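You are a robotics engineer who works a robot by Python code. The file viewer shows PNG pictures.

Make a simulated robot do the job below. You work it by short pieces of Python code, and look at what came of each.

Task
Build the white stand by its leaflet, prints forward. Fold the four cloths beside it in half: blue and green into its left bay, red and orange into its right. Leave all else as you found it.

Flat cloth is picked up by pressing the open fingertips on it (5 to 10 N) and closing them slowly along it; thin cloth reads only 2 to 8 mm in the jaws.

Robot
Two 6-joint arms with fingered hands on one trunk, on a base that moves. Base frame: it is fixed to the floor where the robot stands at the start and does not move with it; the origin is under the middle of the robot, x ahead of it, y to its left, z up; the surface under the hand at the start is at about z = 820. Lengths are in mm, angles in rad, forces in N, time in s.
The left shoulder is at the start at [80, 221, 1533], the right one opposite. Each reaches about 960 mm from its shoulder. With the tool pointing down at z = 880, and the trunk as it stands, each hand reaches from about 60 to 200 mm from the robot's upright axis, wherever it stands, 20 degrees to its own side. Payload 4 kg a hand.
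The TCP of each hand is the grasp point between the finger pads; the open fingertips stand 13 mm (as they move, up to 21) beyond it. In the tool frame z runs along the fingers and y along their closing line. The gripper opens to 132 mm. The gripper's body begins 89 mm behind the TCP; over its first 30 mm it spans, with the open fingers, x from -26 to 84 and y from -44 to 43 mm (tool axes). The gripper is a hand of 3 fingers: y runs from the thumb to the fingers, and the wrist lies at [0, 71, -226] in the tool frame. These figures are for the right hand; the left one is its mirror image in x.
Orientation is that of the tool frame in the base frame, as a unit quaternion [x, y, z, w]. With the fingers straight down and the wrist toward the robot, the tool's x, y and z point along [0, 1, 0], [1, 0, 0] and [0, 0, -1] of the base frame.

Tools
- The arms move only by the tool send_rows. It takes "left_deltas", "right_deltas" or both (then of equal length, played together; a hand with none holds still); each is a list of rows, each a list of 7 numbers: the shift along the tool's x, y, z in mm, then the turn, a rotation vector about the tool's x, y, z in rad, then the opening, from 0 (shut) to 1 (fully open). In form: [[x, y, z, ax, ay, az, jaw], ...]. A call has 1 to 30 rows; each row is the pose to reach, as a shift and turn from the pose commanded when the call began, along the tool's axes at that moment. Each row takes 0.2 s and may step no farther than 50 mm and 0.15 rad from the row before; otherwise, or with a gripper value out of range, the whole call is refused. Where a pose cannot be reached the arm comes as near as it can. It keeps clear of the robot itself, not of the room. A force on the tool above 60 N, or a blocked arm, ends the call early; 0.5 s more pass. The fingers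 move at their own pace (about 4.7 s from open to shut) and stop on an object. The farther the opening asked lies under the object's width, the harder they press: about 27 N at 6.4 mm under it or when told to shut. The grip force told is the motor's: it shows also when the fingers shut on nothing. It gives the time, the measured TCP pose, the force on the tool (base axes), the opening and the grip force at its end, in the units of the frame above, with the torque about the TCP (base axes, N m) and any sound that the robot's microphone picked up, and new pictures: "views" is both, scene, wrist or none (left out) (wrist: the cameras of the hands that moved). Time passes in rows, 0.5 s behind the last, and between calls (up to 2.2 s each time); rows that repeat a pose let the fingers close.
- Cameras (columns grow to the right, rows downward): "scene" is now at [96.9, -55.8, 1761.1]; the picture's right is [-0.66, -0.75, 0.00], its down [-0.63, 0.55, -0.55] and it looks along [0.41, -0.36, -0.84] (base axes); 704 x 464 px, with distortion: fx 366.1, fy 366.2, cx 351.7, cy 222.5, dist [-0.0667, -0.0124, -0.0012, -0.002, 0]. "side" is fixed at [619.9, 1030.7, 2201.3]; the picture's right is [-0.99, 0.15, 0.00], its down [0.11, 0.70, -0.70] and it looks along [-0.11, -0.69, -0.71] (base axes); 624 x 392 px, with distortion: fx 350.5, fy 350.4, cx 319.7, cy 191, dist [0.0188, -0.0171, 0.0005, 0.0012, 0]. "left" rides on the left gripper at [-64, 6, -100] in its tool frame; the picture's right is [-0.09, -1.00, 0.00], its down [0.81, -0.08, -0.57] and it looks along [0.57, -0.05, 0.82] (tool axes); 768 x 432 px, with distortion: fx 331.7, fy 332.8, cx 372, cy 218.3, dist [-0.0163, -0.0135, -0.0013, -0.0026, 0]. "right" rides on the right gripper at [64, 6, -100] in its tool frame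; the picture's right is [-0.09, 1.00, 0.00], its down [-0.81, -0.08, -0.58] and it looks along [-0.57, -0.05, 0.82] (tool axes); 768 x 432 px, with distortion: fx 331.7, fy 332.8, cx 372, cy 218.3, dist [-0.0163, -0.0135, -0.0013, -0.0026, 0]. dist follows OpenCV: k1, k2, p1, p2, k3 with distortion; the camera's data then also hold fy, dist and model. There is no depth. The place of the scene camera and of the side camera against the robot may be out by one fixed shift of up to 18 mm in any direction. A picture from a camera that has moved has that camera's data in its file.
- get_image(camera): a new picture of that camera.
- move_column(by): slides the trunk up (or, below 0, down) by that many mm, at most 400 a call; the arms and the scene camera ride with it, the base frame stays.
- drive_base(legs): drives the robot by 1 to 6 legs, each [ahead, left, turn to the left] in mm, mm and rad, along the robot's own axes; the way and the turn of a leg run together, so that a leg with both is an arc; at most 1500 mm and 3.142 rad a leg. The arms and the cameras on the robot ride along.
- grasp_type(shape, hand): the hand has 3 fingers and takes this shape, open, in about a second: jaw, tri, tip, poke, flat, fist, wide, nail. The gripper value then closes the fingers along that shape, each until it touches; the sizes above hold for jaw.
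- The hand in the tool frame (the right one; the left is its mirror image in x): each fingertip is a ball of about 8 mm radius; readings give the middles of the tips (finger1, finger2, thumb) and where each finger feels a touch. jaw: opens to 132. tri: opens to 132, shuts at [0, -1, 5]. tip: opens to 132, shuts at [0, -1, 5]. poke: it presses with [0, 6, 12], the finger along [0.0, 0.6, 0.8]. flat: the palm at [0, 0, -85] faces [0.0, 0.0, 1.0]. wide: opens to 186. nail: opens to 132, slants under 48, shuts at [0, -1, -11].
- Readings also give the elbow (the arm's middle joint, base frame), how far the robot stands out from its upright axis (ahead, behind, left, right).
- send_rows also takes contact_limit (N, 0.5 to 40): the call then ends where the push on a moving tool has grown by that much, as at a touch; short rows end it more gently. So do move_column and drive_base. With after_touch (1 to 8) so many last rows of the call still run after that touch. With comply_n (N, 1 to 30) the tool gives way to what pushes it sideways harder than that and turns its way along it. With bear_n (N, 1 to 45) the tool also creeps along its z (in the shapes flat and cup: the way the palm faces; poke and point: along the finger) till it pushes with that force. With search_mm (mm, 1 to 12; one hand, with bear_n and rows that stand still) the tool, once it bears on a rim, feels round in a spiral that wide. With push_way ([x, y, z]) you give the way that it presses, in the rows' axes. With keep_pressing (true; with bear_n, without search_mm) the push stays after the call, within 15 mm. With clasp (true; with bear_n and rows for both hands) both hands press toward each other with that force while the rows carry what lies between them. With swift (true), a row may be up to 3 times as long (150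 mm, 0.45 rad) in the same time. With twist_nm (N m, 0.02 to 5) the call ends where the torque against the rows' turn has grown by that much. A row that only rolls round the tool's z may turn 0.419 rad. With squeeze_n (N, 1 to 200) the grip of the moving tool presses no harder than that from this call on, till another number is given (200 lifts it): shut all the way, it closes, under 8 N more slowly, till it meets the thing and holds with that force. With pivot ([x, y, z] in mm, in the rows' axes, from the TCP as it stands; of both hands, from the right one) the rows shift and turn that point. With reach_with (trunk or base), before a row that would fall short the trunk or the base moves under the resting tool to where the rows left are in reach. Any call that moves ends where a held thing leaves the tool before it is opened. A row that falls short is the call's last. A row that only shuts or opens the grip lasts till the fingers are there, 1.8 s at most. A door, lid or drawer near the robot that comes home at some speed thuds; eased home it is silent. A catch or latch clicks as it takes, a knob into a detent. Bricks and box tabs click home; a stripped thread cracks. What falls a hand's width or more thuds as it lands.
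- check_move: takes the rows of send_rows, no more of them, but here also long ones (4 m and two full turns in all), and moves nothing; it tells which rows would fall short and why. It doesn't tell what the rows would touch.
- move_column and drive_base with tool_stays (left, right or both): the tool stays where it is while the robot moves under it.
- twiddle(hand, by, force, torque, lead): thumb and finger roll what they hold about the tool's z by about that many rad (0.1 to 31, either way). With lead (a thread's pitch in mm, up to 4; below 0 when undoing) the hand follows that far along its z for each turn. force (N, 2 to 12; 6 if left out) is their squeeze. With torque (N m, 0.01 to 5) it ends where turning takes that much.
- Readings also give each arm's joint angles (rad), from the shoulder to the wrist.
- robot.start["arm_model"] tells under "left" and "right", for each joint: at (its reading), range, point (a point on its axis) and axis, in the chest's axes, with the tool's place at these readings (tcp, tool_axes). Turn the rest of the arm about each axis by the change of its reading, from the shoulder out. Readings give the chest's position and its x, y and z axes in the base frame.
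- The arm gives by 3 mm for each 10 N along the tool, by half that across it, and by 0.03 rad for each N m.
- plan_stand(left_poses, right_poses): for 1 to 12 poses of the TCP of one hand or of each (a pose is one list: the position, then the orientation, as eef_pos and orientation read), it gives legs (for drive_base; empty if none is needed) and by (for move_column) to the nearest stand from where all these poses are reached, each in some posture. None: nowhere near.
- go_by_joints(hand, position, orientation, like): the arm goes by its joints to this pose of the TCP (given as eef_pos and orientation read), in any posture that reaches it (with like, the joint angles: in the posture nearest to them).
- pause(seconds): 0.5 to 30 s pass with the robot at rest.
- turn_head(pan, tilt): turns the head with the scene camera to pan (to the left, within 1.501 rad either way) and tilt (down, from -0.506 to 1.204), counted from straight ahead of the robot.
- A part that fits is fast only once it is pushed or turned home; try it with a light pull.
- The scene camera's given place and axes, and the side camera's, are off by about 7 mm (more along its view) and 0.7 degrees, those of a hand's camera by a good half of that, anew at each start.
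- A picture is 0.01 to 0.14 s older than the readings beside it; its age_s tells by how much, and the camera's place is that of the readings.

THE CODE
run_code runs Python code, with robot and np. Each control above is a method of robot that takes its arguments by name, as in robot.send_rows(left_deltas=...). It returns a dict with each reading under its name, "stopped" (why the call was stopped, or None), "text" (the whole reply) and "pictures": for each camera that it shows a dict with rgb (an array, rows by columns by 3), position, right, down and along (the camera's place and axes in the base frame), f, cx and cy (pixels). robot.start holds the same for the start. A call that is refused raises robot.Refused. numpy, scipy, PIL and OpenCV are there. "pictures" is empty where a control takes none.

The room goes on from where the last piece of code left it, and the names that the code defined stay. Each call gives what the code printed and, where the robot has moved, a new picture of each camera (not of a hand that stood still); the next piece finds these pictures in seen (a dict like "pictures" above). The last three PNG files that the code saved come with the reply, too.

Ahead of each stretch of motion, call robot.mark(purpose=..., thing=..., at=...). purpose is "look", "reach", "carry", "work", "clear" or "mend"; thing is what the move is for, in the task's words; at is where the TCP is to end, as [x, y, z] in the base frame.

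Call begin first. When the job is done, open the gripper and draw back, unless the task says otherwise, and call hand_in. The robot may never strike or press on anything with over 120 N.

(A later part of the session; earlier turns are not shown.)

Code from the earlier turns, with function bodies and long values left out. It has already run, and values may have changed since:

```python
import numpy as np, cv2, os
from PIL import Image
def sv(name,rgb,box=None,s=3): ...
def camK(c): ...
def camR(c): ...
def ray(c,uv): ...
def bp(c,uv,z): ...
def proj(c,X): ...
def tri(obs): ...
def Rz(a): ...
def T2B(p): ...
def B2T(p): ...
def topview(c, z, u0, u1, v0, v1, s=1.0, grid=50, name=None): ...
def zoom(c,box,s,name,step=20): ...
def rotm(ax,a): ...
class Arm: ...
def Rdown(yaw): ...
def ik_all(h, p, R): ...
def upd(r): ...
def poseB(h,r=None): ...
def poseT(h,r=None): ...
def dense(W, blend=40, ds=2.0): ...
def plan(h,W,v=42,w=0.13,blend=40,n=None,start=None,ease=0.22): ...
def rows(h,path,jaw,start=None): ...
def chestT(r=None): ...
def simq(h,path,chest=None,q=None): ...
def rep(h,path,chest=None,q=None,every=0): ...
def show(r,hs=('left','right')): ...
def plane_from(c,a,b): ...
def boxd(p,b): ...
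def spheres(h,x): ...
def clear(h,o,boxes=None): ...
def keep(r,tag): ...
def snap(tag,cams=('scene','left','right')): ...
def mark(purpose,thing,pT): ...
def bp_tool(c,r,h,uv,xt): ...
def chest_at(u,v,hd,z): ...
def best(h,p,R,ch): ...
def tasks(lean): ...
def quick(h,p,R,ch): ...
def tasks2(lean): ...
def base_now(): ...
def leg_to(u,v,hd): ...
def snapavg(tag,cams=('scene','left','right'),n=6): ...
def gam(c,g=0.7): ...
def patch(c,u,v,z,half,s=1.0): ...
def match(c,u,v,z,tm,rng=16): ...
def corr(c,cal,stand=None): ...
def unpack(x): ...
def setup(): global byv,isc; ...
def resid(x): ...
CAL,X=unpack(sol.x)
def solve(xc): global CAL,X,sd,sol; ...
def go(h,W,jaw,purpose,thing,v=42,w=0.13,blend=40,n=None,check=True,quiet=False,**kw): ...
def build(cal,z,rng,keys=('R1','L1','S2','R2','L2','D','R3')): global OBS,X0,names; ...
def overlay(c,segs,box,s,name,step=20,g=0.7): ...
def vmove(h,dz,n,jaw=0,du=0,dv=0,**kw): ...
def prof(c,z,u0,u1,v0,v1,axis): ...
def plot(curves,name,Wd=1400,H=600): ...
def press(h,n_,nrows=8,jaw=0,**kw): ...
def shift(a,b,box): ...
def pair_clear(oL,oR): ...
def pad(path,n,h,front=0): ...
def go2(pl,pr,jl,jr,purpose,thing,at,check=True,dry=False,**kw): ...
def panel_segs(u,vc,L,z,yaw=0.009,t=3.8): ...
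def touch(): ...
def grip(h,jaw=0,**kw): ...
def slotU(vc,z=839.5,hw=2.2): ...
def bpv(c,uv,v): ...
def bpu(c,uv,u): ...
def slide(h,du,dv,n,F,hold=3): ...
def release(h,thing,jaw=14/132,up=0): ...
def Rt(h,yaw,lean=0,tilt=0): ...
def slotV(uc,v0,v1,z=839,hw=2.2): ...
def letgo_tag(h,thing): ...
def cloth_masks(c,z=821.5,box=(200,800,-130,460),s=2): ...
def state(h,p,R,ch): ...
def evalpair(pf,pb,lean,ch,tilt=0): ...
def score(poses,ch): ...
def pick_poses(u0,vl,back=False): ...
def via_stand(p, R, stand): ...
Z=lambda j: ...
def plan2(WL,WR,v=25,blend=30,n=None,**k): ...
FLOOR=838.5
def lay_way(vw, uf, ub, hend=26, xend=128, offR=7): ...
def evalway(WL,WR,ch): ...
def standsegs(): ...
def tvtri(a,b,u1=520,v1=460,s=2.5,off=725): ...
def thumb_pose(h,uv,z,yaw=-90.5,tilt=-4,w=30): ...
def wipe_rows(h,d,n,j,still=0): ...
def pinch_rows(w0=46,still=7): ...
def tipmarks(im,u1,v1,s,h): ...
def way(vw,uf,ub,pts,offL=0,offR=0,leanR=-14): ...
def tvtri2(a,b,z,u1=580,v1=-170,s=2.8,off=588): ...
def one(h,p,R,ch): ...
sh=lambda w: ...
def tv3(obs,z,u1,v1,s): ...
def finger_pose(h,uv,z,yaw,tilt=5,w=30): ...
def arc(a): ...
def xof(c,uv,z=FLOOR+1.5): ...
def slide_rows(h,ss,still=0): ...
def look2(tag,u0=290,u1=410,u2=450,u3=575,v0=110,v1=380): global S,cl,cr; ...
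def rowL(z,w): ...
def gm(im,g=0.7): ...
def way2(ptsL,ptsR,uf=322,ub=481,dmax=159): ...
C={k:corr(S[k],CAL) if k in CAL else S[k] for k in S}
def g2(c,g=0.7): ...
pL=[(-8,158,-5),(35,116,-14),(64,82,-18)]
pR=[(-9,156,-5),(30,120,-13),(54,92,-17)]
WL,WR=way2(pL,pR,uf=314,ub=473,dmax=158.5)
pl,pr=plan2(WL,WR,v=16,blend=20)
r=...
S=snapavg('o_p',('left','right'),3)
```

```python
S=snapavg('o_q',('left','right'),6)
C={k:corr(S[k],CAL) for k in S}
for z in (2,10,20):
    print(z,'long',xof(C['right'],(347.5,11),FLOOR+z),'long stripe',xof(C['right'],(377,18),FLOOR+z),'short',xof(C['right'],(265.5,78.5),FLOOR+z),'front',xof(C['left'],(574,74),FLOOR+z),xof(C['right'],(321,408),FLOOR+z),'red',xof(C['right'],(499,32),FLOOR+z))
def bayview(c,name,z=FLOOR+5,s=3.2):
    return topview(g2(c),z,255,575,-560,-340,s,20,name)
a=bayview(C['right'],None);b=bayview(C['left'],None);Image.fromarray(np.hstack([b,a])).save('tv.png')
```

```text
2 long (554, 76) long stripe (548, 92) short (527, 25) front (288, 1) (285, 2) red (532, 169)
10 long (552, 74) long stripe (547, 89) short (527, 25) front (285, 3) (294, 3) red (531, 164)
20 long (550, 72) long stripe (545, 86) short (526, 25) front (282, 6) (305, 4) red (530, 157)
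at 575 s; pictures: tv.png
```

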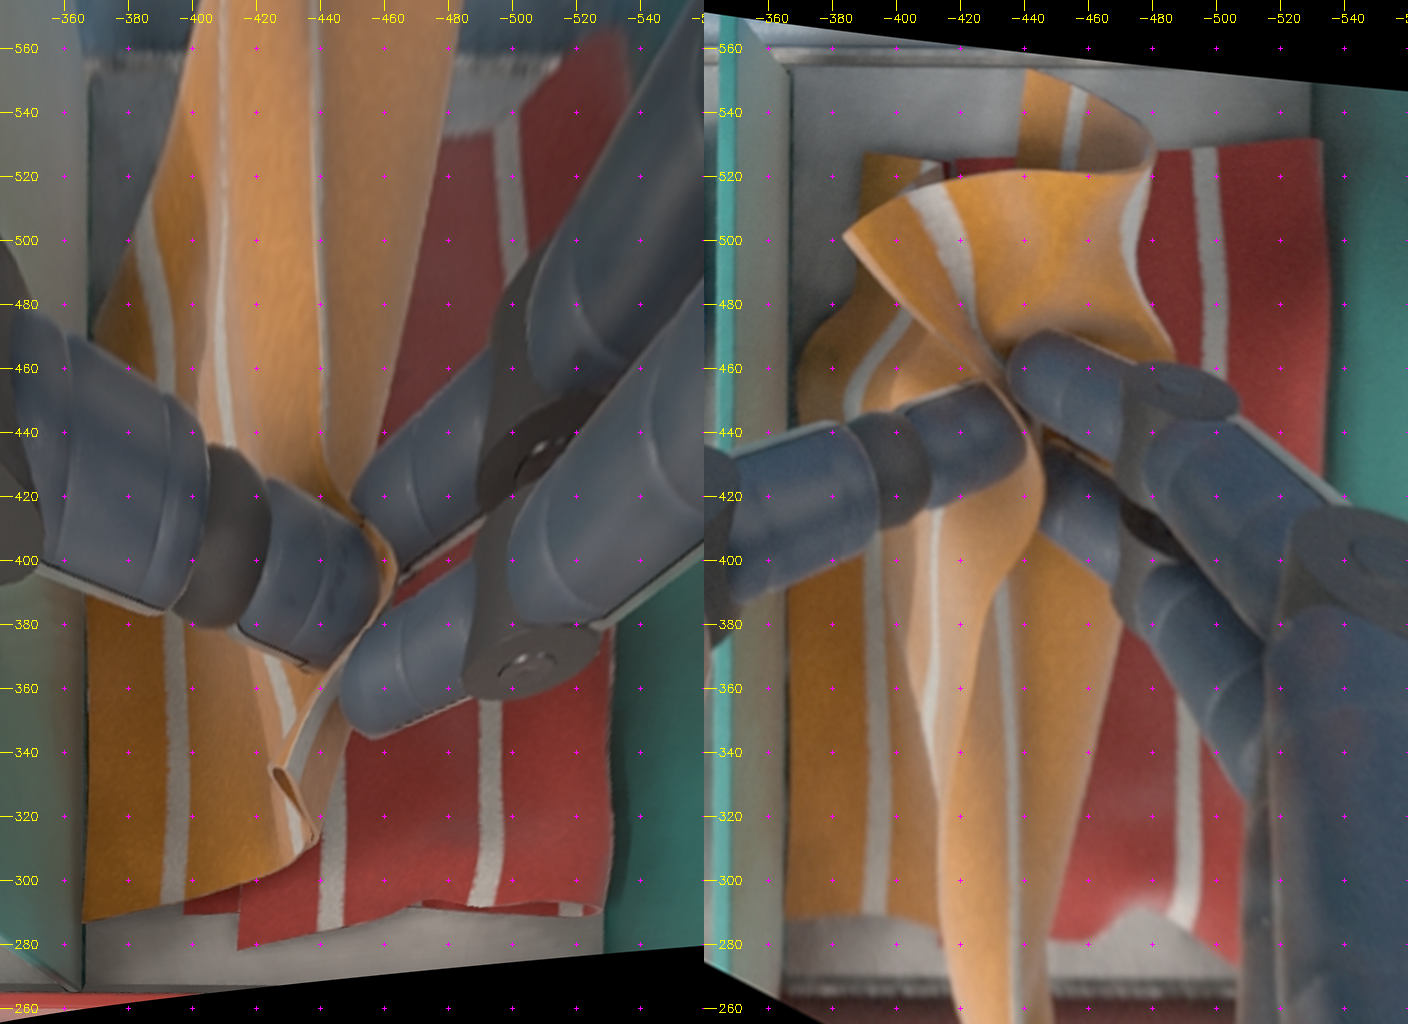

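```python
pL=[(56,88,-16),(47,93,-14)]
pR=[(38,118,-12),(14,127,-8)]
WL,WR=way2(pL,pR,uf=314,ub=473,dmax=158)
pl,pr=plan2(WL,WR,v=12,blend=15)
print(len(pl),[round(float(np.linalg.norm(a[0]-b[0])),1) for a,b in zip(pl,pr)])
r=go2(pl,pr,0,0,'mend','orange cloth',WR[-1][0])
S=snapavg('o_r',('left','right'),3);C={k:corr(S[k],CAL) for k in S}
zoom(g2(C['right']),(180,0,600,432),2.5,'r.png',20)
a=bayview(C['right'],None);b=bayview(C['left'],None);Image.fromarray(np.hstack([b,a])).save('tv.png')
```

```text
6 [158.1, 157.7, 157.7, 157.7, 157.8, 158.0]
left 6 rows; err 0.0000 min margins [1.32 0.73 0.5  2.39 0.48 1.57] max dq 0.014280474172340019 end q [-0.55 -0.42  2.07 -0.47 -1.53 -1.44]
right 6 rows; err 0.0001 min margins [1.16 1.24 0.91 2.83 0.8  0.35] max dq 0.03444401842759914 end q [-0.71  0.1   1.66  0.03 -1.16  2.65]
left clearance {}
right clearance {'header': (51, 0, 16)}
between arms 28
t 576.8 stopped: None
left T [ 313.76 -411.21  931.1 ] yaw -93.19 z [ 0.17 -0.25 -0.95] F [ 0.1 -0.3 -0.3] M [ 0.12 -0.18 -0.01] w 7.8 g 27.6
right T [ 464.91 -379.57  965.2 ] yaw -92.60 z [ 0.24 -0.14 -0.96] F [-0.85 -0.37 -0.9 ] M [ 0.02 -0.02  0.  ] w 8.9 g 26.8
  | left joints allow a turn about the tool's z of: [1.222, -0.698]
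  | right joints allow a turn about the tool's z of: [0.175, -1.571]
  | robot x, y, heading: [-315.5, -556.3, -0.193]
  | chest position: [-313.8, -553.0, 1532.6]
at 577 s; pictures: scene, right, left, side, r.png, tv.png
```

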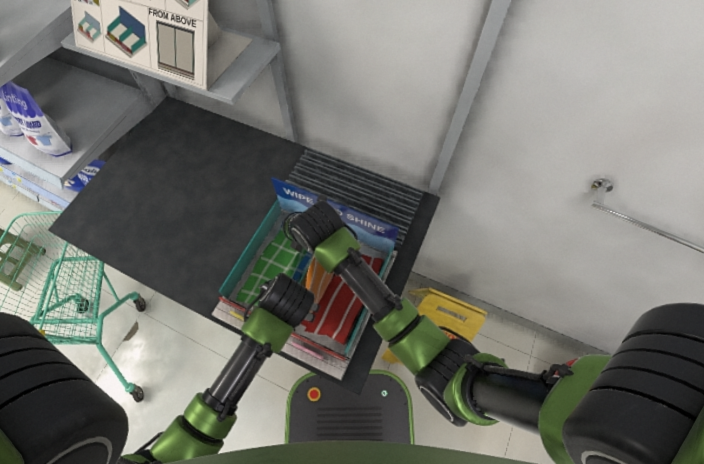

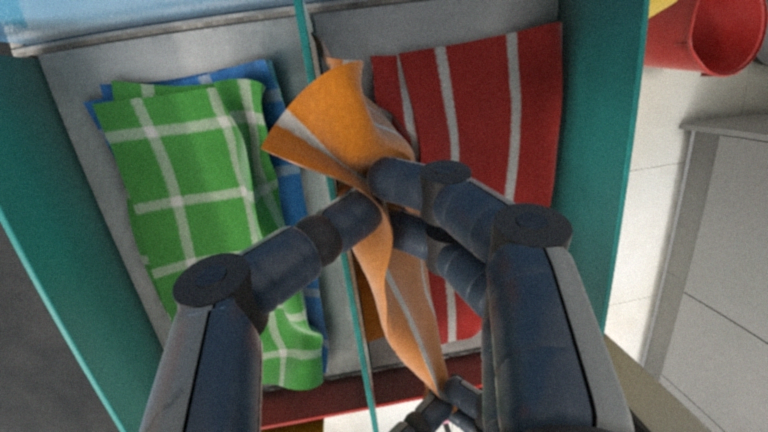

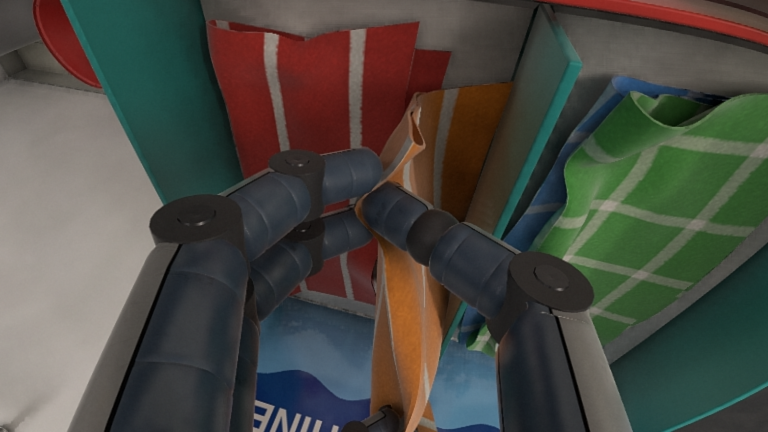

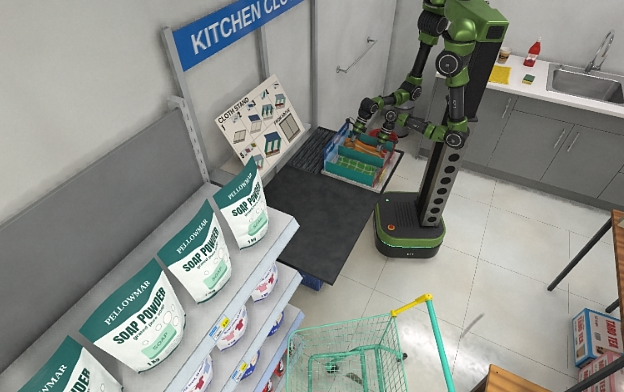

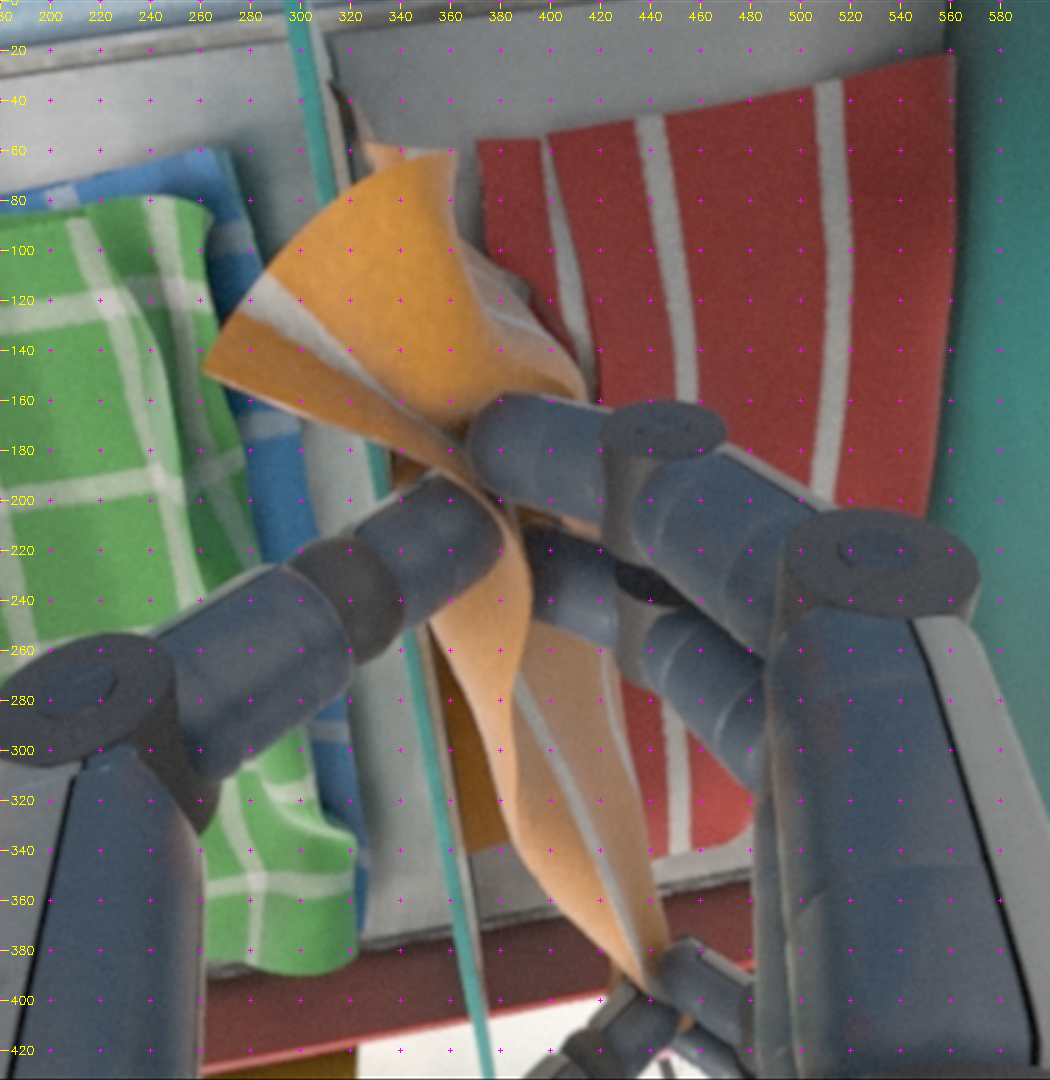

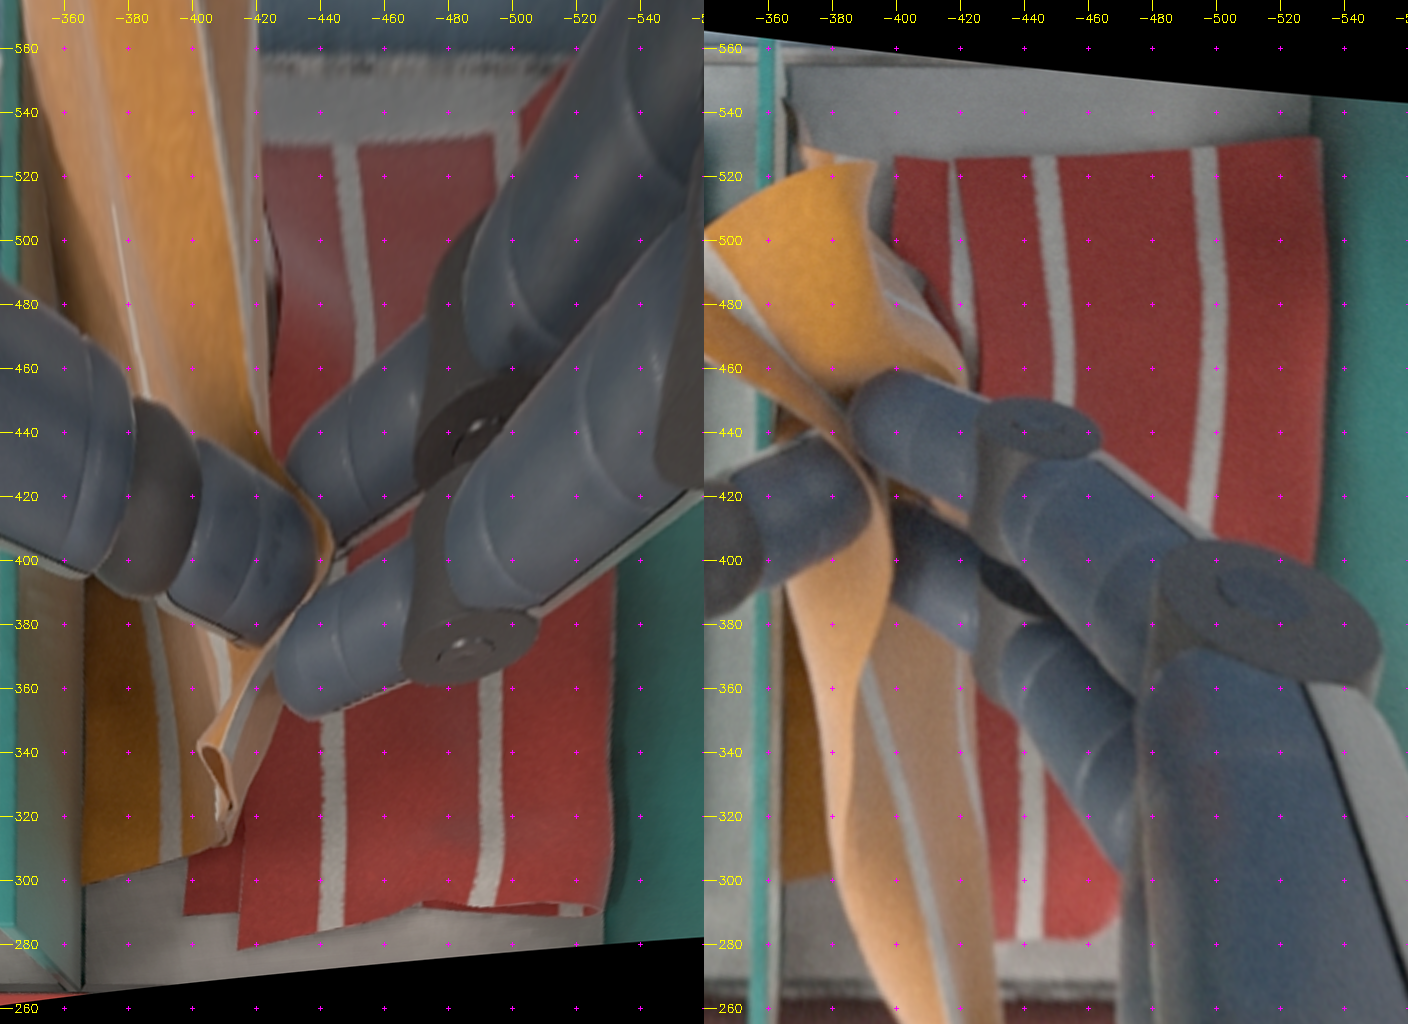

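```python
pL=[(56,88,-16),(78,68,-19)]
pR=[(30,112,-12),(62,76,-18)]
WL,WR=way2(pL,pR,uf=314,ub=473,dmax=158)
pl,pr=plan2(WL,WR,v=12,blend=15)
print(len(pl),[round(float(np.linalg.norm(a[0]-b[0])),1) for a,b in zip(pl,pr)])
r=go2(pl,pr,0,0,'carry','orange cloth',WR[-1][0])
S=snapavg('o_s',('left','right'),3);C={k:corr(S[k],CAL) for k in S}
zoom(g2(C['right']),(180,0,600,432),2.5,'r.png',20)
a=bayview(C['right'],None);b=bayview(C['left'],None);Image.fromarray(np.hstack([b,a])).save('tv.png')
```

```text
8 [158.1, 158.2, 158.4, 158.1, 157.9, 157.9, 157.9, 158.0]
left 8 rows; err 0.0001 min margins [1.27 0.73 0.5  2.4  0.48 1.56] max dq 0.015414743869996916 end q [-0.59 -0.41  1.99 -0.39 -1.47 -1.37]
right 8 rows; err 0.0001 min margins [1.16 1.24 0.91 2.82 0.83 0.34] max dq 0.020323860394589666 end q [-0.69  0.09  1.53 -0.05 -1.18  2.66]
left clearance {}
right clearance {'header': (38, 7, 16)}
between arms 29
t 579.0 stopped: None
left T [ 313.5  -442.67  906.7 ] yaw -93.74 z [ 0.16 -0.32 -0.93] F [0.38 0.15 0.2 ] M [ 0.07 -0.11 -0.02] w 7.8 g 27.4
right T [ 471.44 -428.22  914.5 ] yaw -95.03 z [ 0.23 -0.32 -0.92] F [-1.79  0.93 -0.6 ] M [-0.17 -0.12 -0.04] w 8.9 g 27.1
  | left joints allow a turn about the tool's z of: [1.222, -0.873]
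  | right joints allow a turn about the tool's z of: [0.175, -1.571]
  | robot x, y, heading: [-315.5, -556.3, -0.193]
  | chest position: [-313.9, -553.1, 1532.6]
at 580 s; pictures: scene, right, left, side, r.png, tv.png
```

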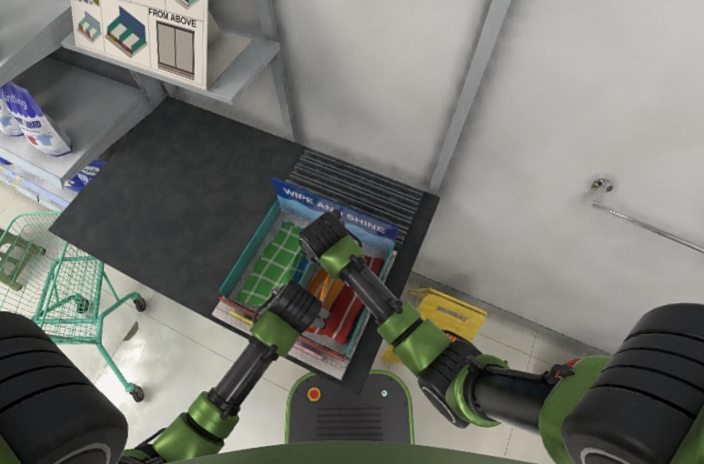

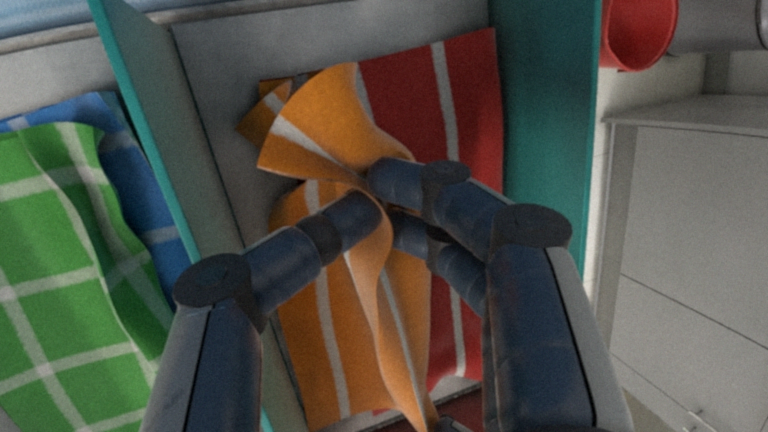

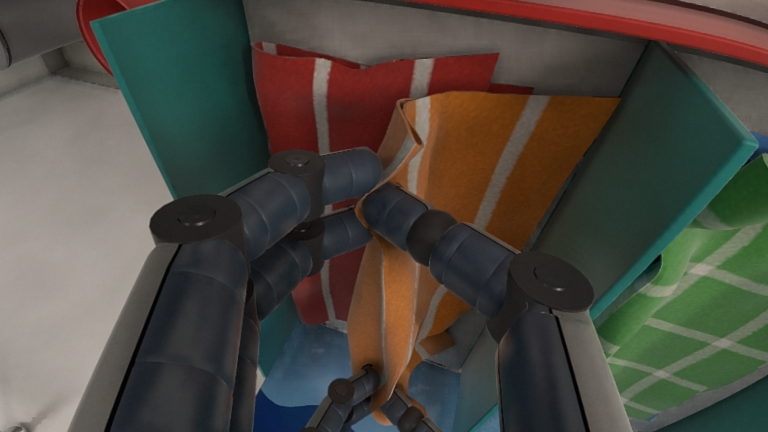

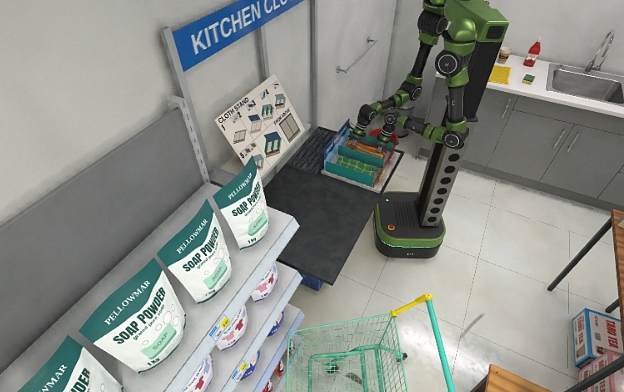

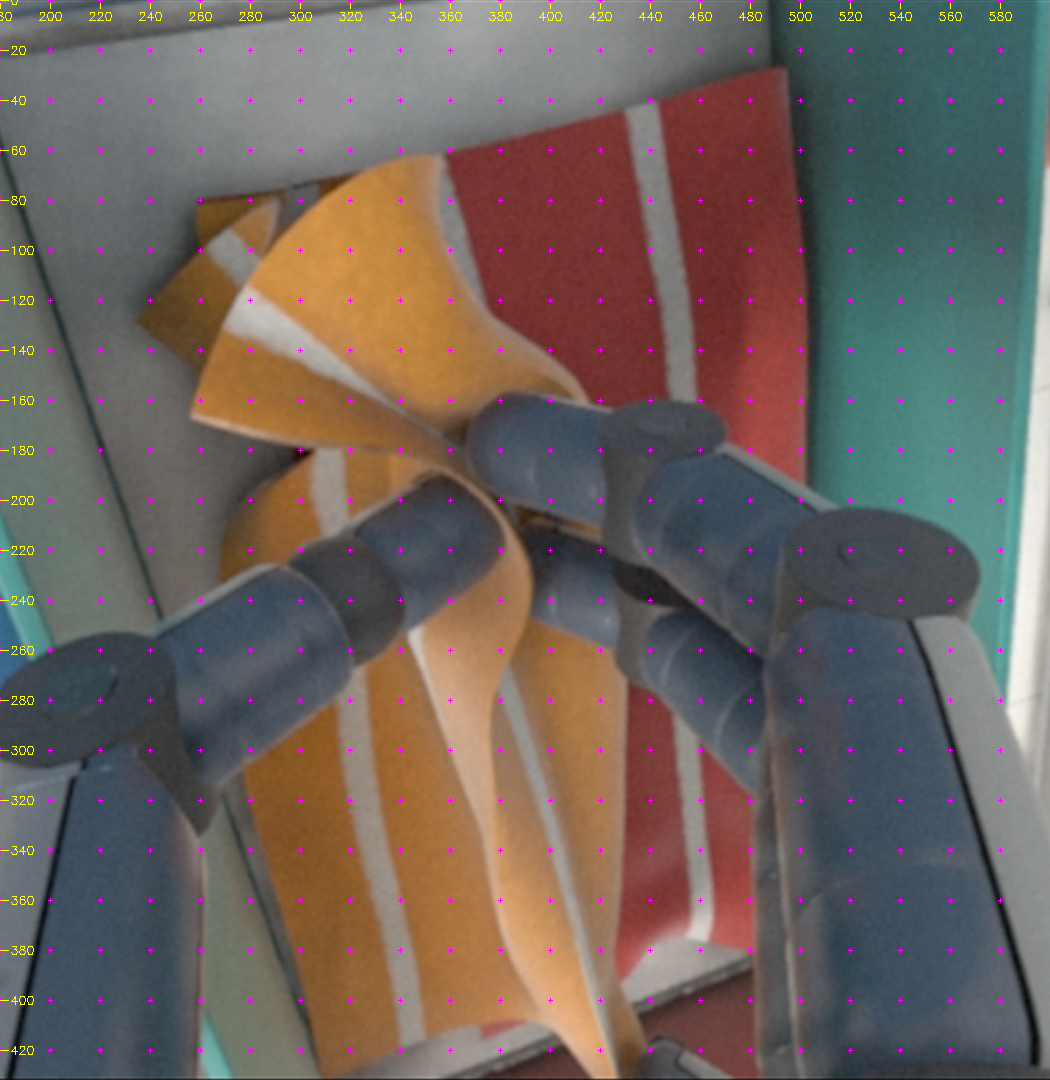

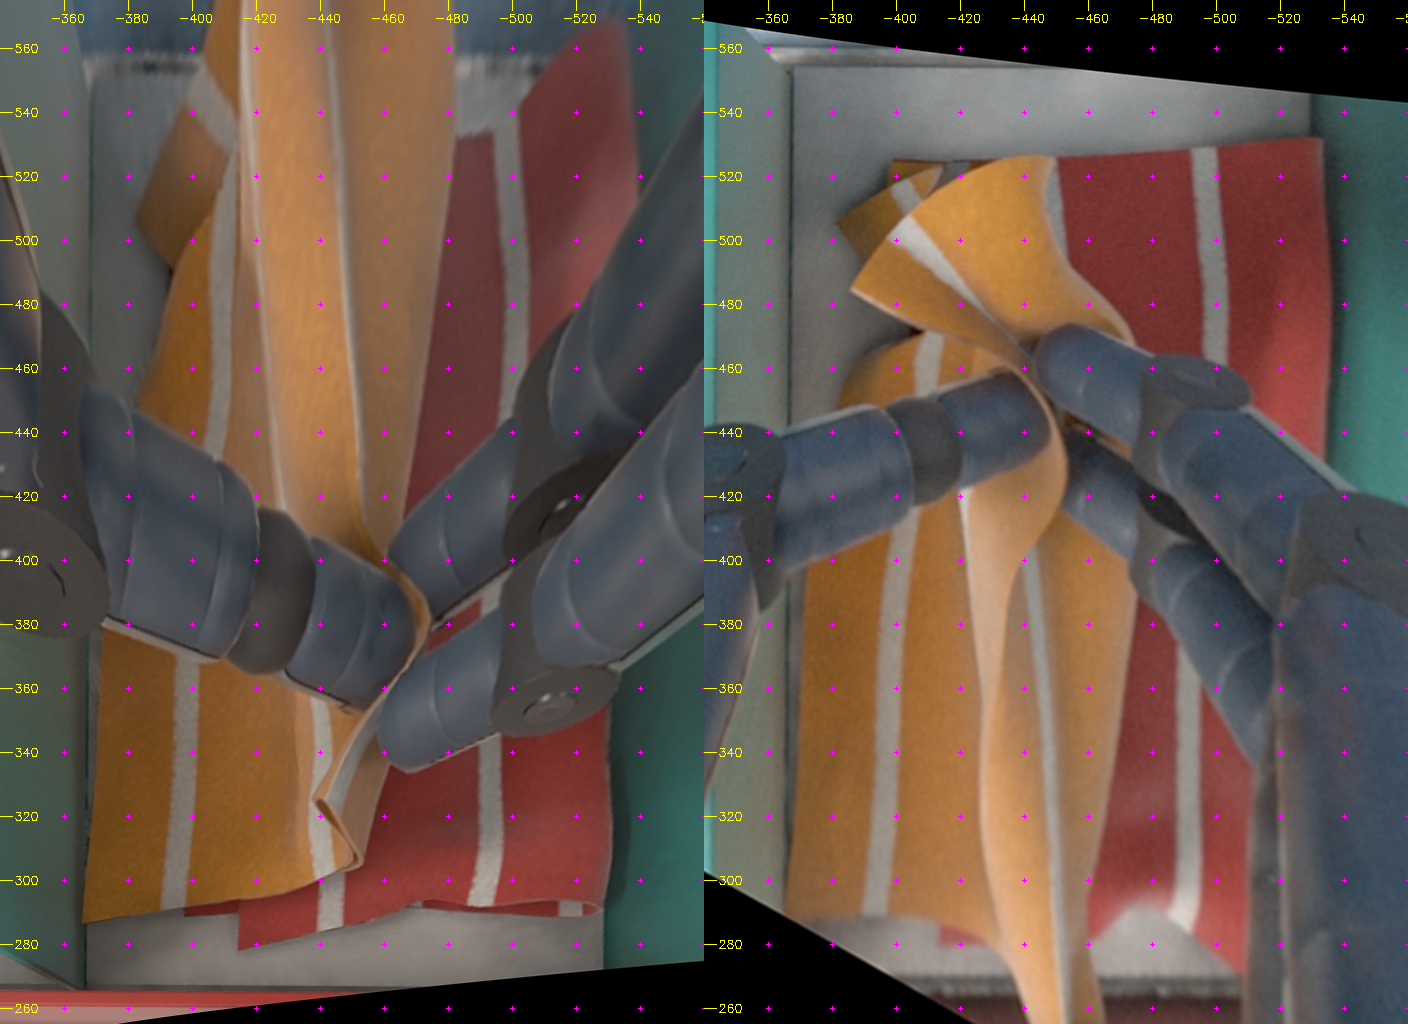

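```python
pL=[(104,52,-23),(122,36,-26)]
pR=[(90,58,-21),(108,38,-24)]
WL,WR=way2(pL,pR,uf=314,ub=473,dmax=158)
WR=[(p,Rz(np.radians(-a))@R) for (p,R),a in zip(WR,(4,7))]
pl,pr=plan2(WL,WR,v=12,blend=15)
print(len(pl),[round(float(np.linalg.norm(a[0]-b[0])),1) for a,b in zip(pl,pr)])
r=go2(pl,pr,0,0,'carry','orange cloth',WR[-1][0],contact_limit=6)
S=snapavg('o_t',('left','right'),3);C={k:corr(S[k],CAL) for k in S}
zoom(g2(C['right']),(120,0,600,432),2.4,'r.png',20)
Image.fromarray(g2(S['left'])['rgb']).resize((1536,864),Image.LANCZOS).save('l.png')
a=bayview(C['right'],None,FLOOR+10);b=bayview(C['left'],None,FLOOR+10);Image.fromarray(np.hstack([b,a])).save('tv.png')
```

```text
7 [158.7, 158.5, 158.2, 158.0, 158.0, 158.0, 158.0]
left 7 rows; err 0.0001 min margins [1.21 0.74 0.58 2.48 0.53 1.64] max dq 0.024048746003749732 end q [-0.66 -0.39  1.87 -0.28 -1.38 -1.3 ]
right 7 rows; err 0.0001 min margins [1.18 1.22 1.04 2.73 0.83 0.2 ] max dq 0.02567307739297431 end q [-0.66  0.07  1.44 -0.14 -1.17  2.8 ]
left clearance {}
right clearance {'header': (23, 6, 16)}
between arms 31
t 586.3 stopped: None
left T [ 314.02 -486.29  874.7 ] yaw -95.51 z [ 0.16 -0.44 -0.88] F [ 0.34 -0.13  0.2 ] M [ 0.14 -0.04 -0.03] w 7.8 g 27.2
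right T [ 471.18 -473.14  876.1 ] yaw -103.55 z [ 0.17 -0.43 -0.89] F [-1.71  0.49 -0.4 ] M [-0.1  -0.16  0.04] w 8.9 g 27.0
  | left joints allow a turn about the tool's z of: [1.047, -1.396]
  | right joints allow a turn about the tool's z of: [0.175, -1.745]
  | robot x, y, heading: [-315.5, -556.3, -0.193]
  | chest position: [-314.0, -553.2, 1532.6]
at 586 s; pictures: scene, right, left, side, r.png, l.png, tv.png
```

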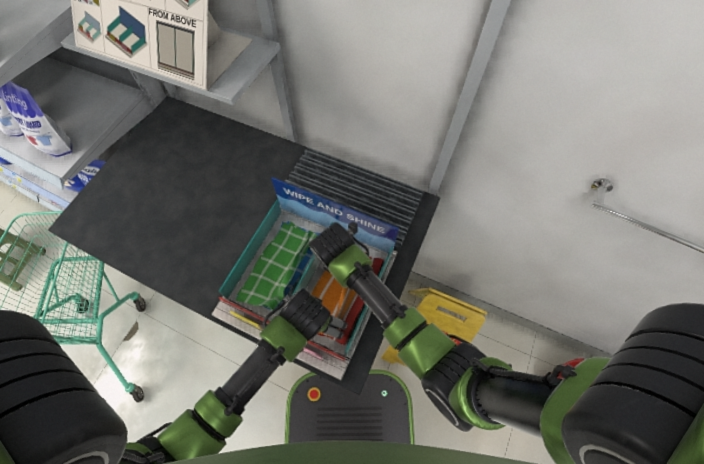

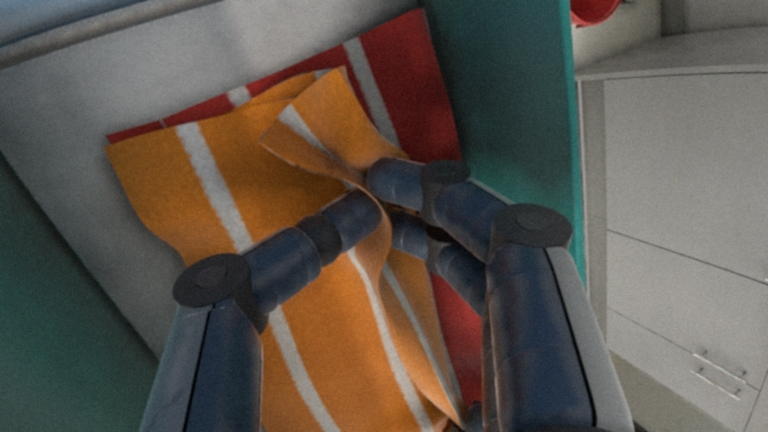

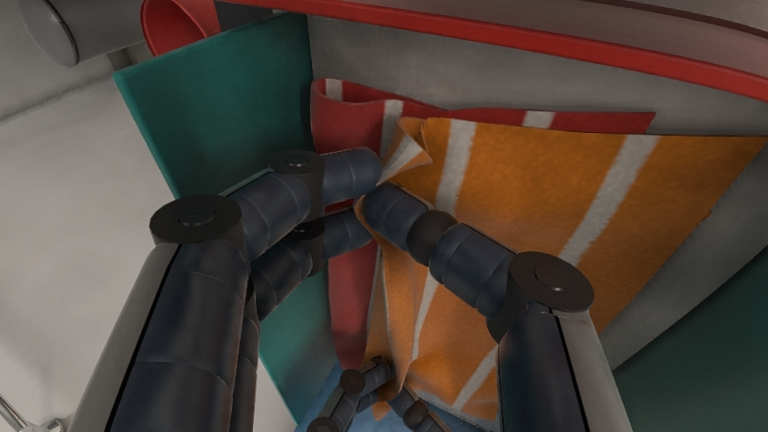

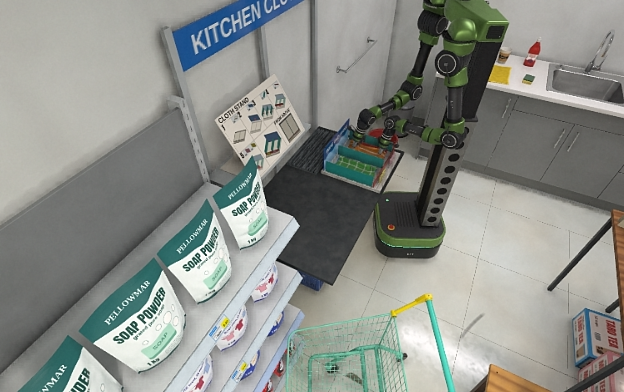

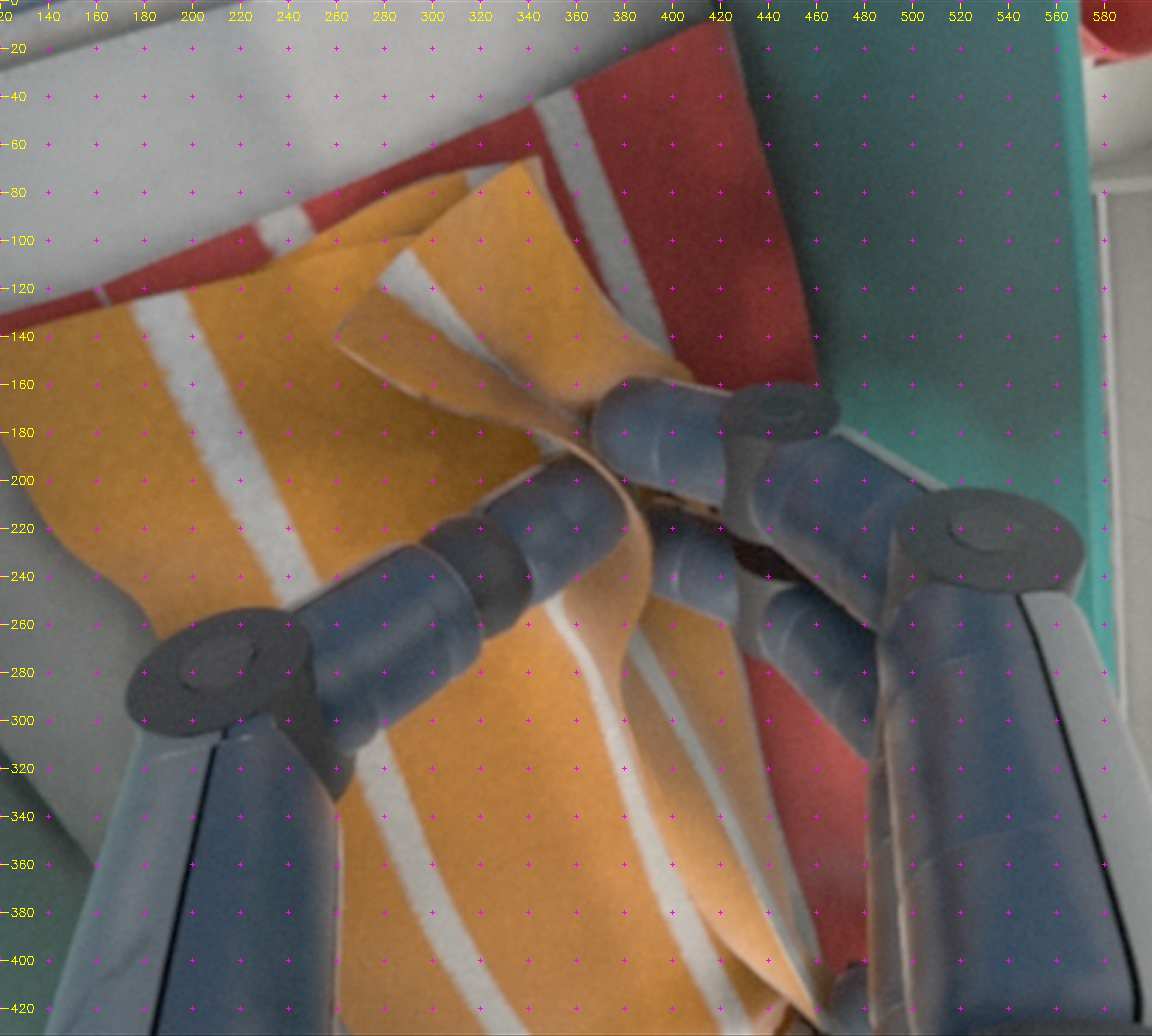

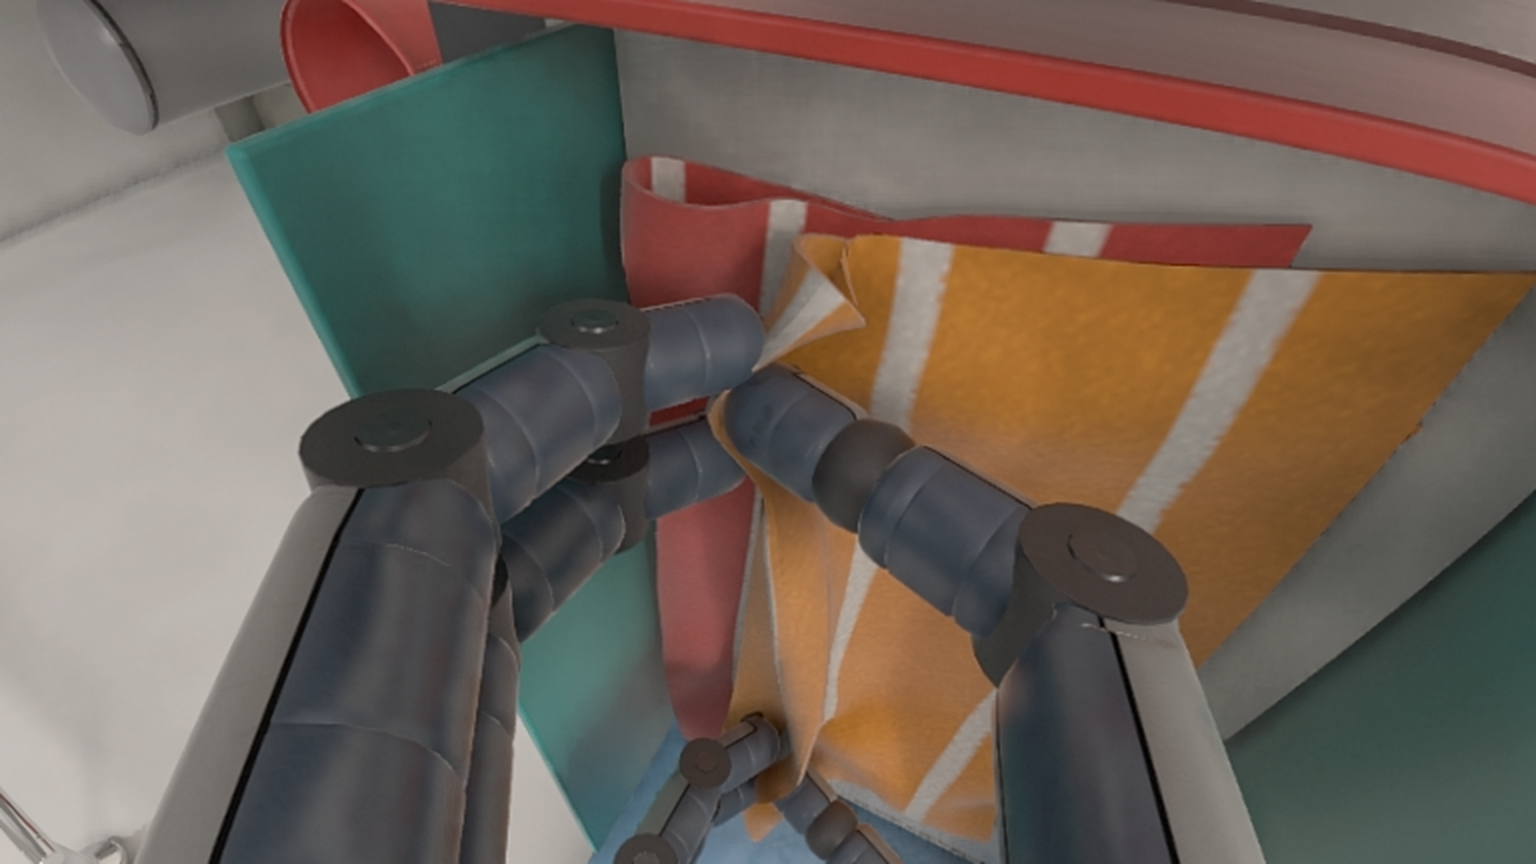

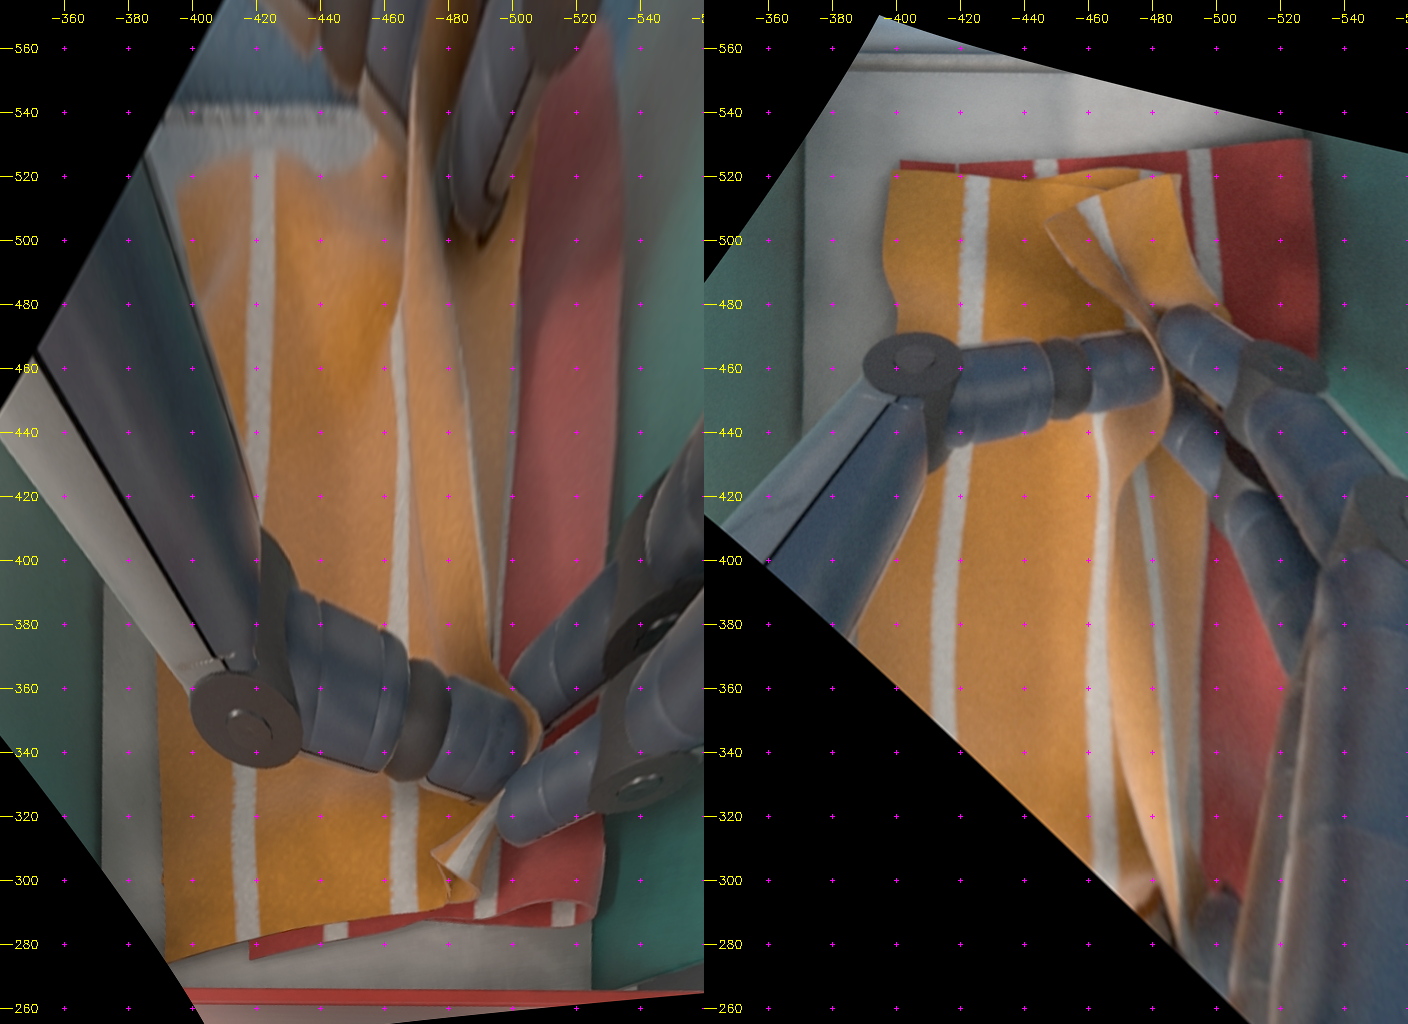

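```python
mark('clear','orange cloth',(314,-497,985))
r=upd(robot.send_rows(left_deltas=[Z(22/132)],right_deltas=[Z(22/132)]));show(r)
pL=[(134,38,-30),(134,75,-30),(124,146,-16)]
pR=[(134,37,-30),(134,75,-30),(124,146,-16)]
WL,_=way(-365,314,480,pL);_,WR=way(-365,314,481,pR)
WR=[(p,Rz(np.radians(-a))@R) for (p,R),a in zip(WR,(3,0,0))]
pl,pr=plan2(WL,WR,v=16,blend=8)
print(len(pl),[(round(-365-p[1]),round(p[2]-FLOOR)) for p,R in pr])
r=go2(pl,pr,22/132,22/132,'clear','orange cloth',WL[-1][0])
S=snapavg('o_u',('left','right'),3);C={k:corr(S[k],CAL) for k in S}
Image.fromarray(g2(S['right'])['rgb']).resize((1536,864),Image.LANCZOS).save('r.png')
Image.fromarray(g2(S['left'])['rgb']).resize((1536,864),Image.LANCZOS).save('l.png')
a=bayview(C['right'],None,FLOOR+10);b=bayview(C['left'],None,FLOOR+10);Image.fromarray(np.hstack([b,a])).save('tv.png')
```

```text
t 587.3 stopped: None
left T [ 313.82 -486.18  874.7 ] yaw -95.51 z [ 0.16 -0.44 -0.88] F [-0.38 -0.15  0.  ] M [ 0.12 -0.04 -0.03] w 23.5 g 0.0
right T [ 470.82 -473.15  876.7 ] yaw -103.70 z [ 0.16 -0.43 -0.89] F [-0.35  0.49 -0.5 ] M [-0.1  -0.08 -0.01] w 22.4 g 0.1
  | left joints allow a turn about the tool's z of: [1.047, -1.396]
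  | right joints allow a turn about the tool's z of: [0.175, -1.745]
  | robot x, y, heading: [-315.5, -556.3, -0.193]
  | chest position: [-313.9, -553.2, 1532.6]
11 [(111, 38), (119, 38), (131, 37), (135, 51), (135, 69), (133, 86), (131, 102), (129, 118), (127, 133), (125, 143), (125, 146)]
left 11 rows; err 0.0000 min margins [1.04 0.75 0.38 2.4  0.2  1.66] max dq 0.07153236826466824 end q [-0.83 -0.36  2.18 -0.47 -1.81 -1.26]
right 11 rows; err 0.0001 min margins [1.21 1.1  0.67 2.72 0.64 0.21] max dq 0.08052998447236992 end q [-0.58 -0.05  1.9   0.02 -1.37  2.54]
left clearance {}
right clearance {'header': (15, 3, 16)}
between arms 34
t 590.1 stopped: None
left T [ 314.17 -488.03  984.4 ] yaw -93.28 z [ 0.16 -0.28 -0.95] F [-0.57 -0.41 -0.3 ] M [ 0.12 -0.08 -0.04] w 23.2 g 0.1
right T [ 480.79 -489.77  984.5 ] yaw -94.38 z [ 0.24 -0.28 -0.93] F [-0.21  0.46 -0.7 ] M [-0.09 -0.09 -0.04] w 21.9 g 0.1
  | left joints allow a turn about the tool's z of: [1.571, -0.349]
  | right joints allow a turn about the tool's z of: [0.349, -1.047]
  | robot x, y, heading: [-315.5, -556.3, -0.193]
  | chest position: [-314.1, -553.3, 1532.6]
at 590 s; pictures: scene, right, left, side, r.png, l.png, tv.png
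```

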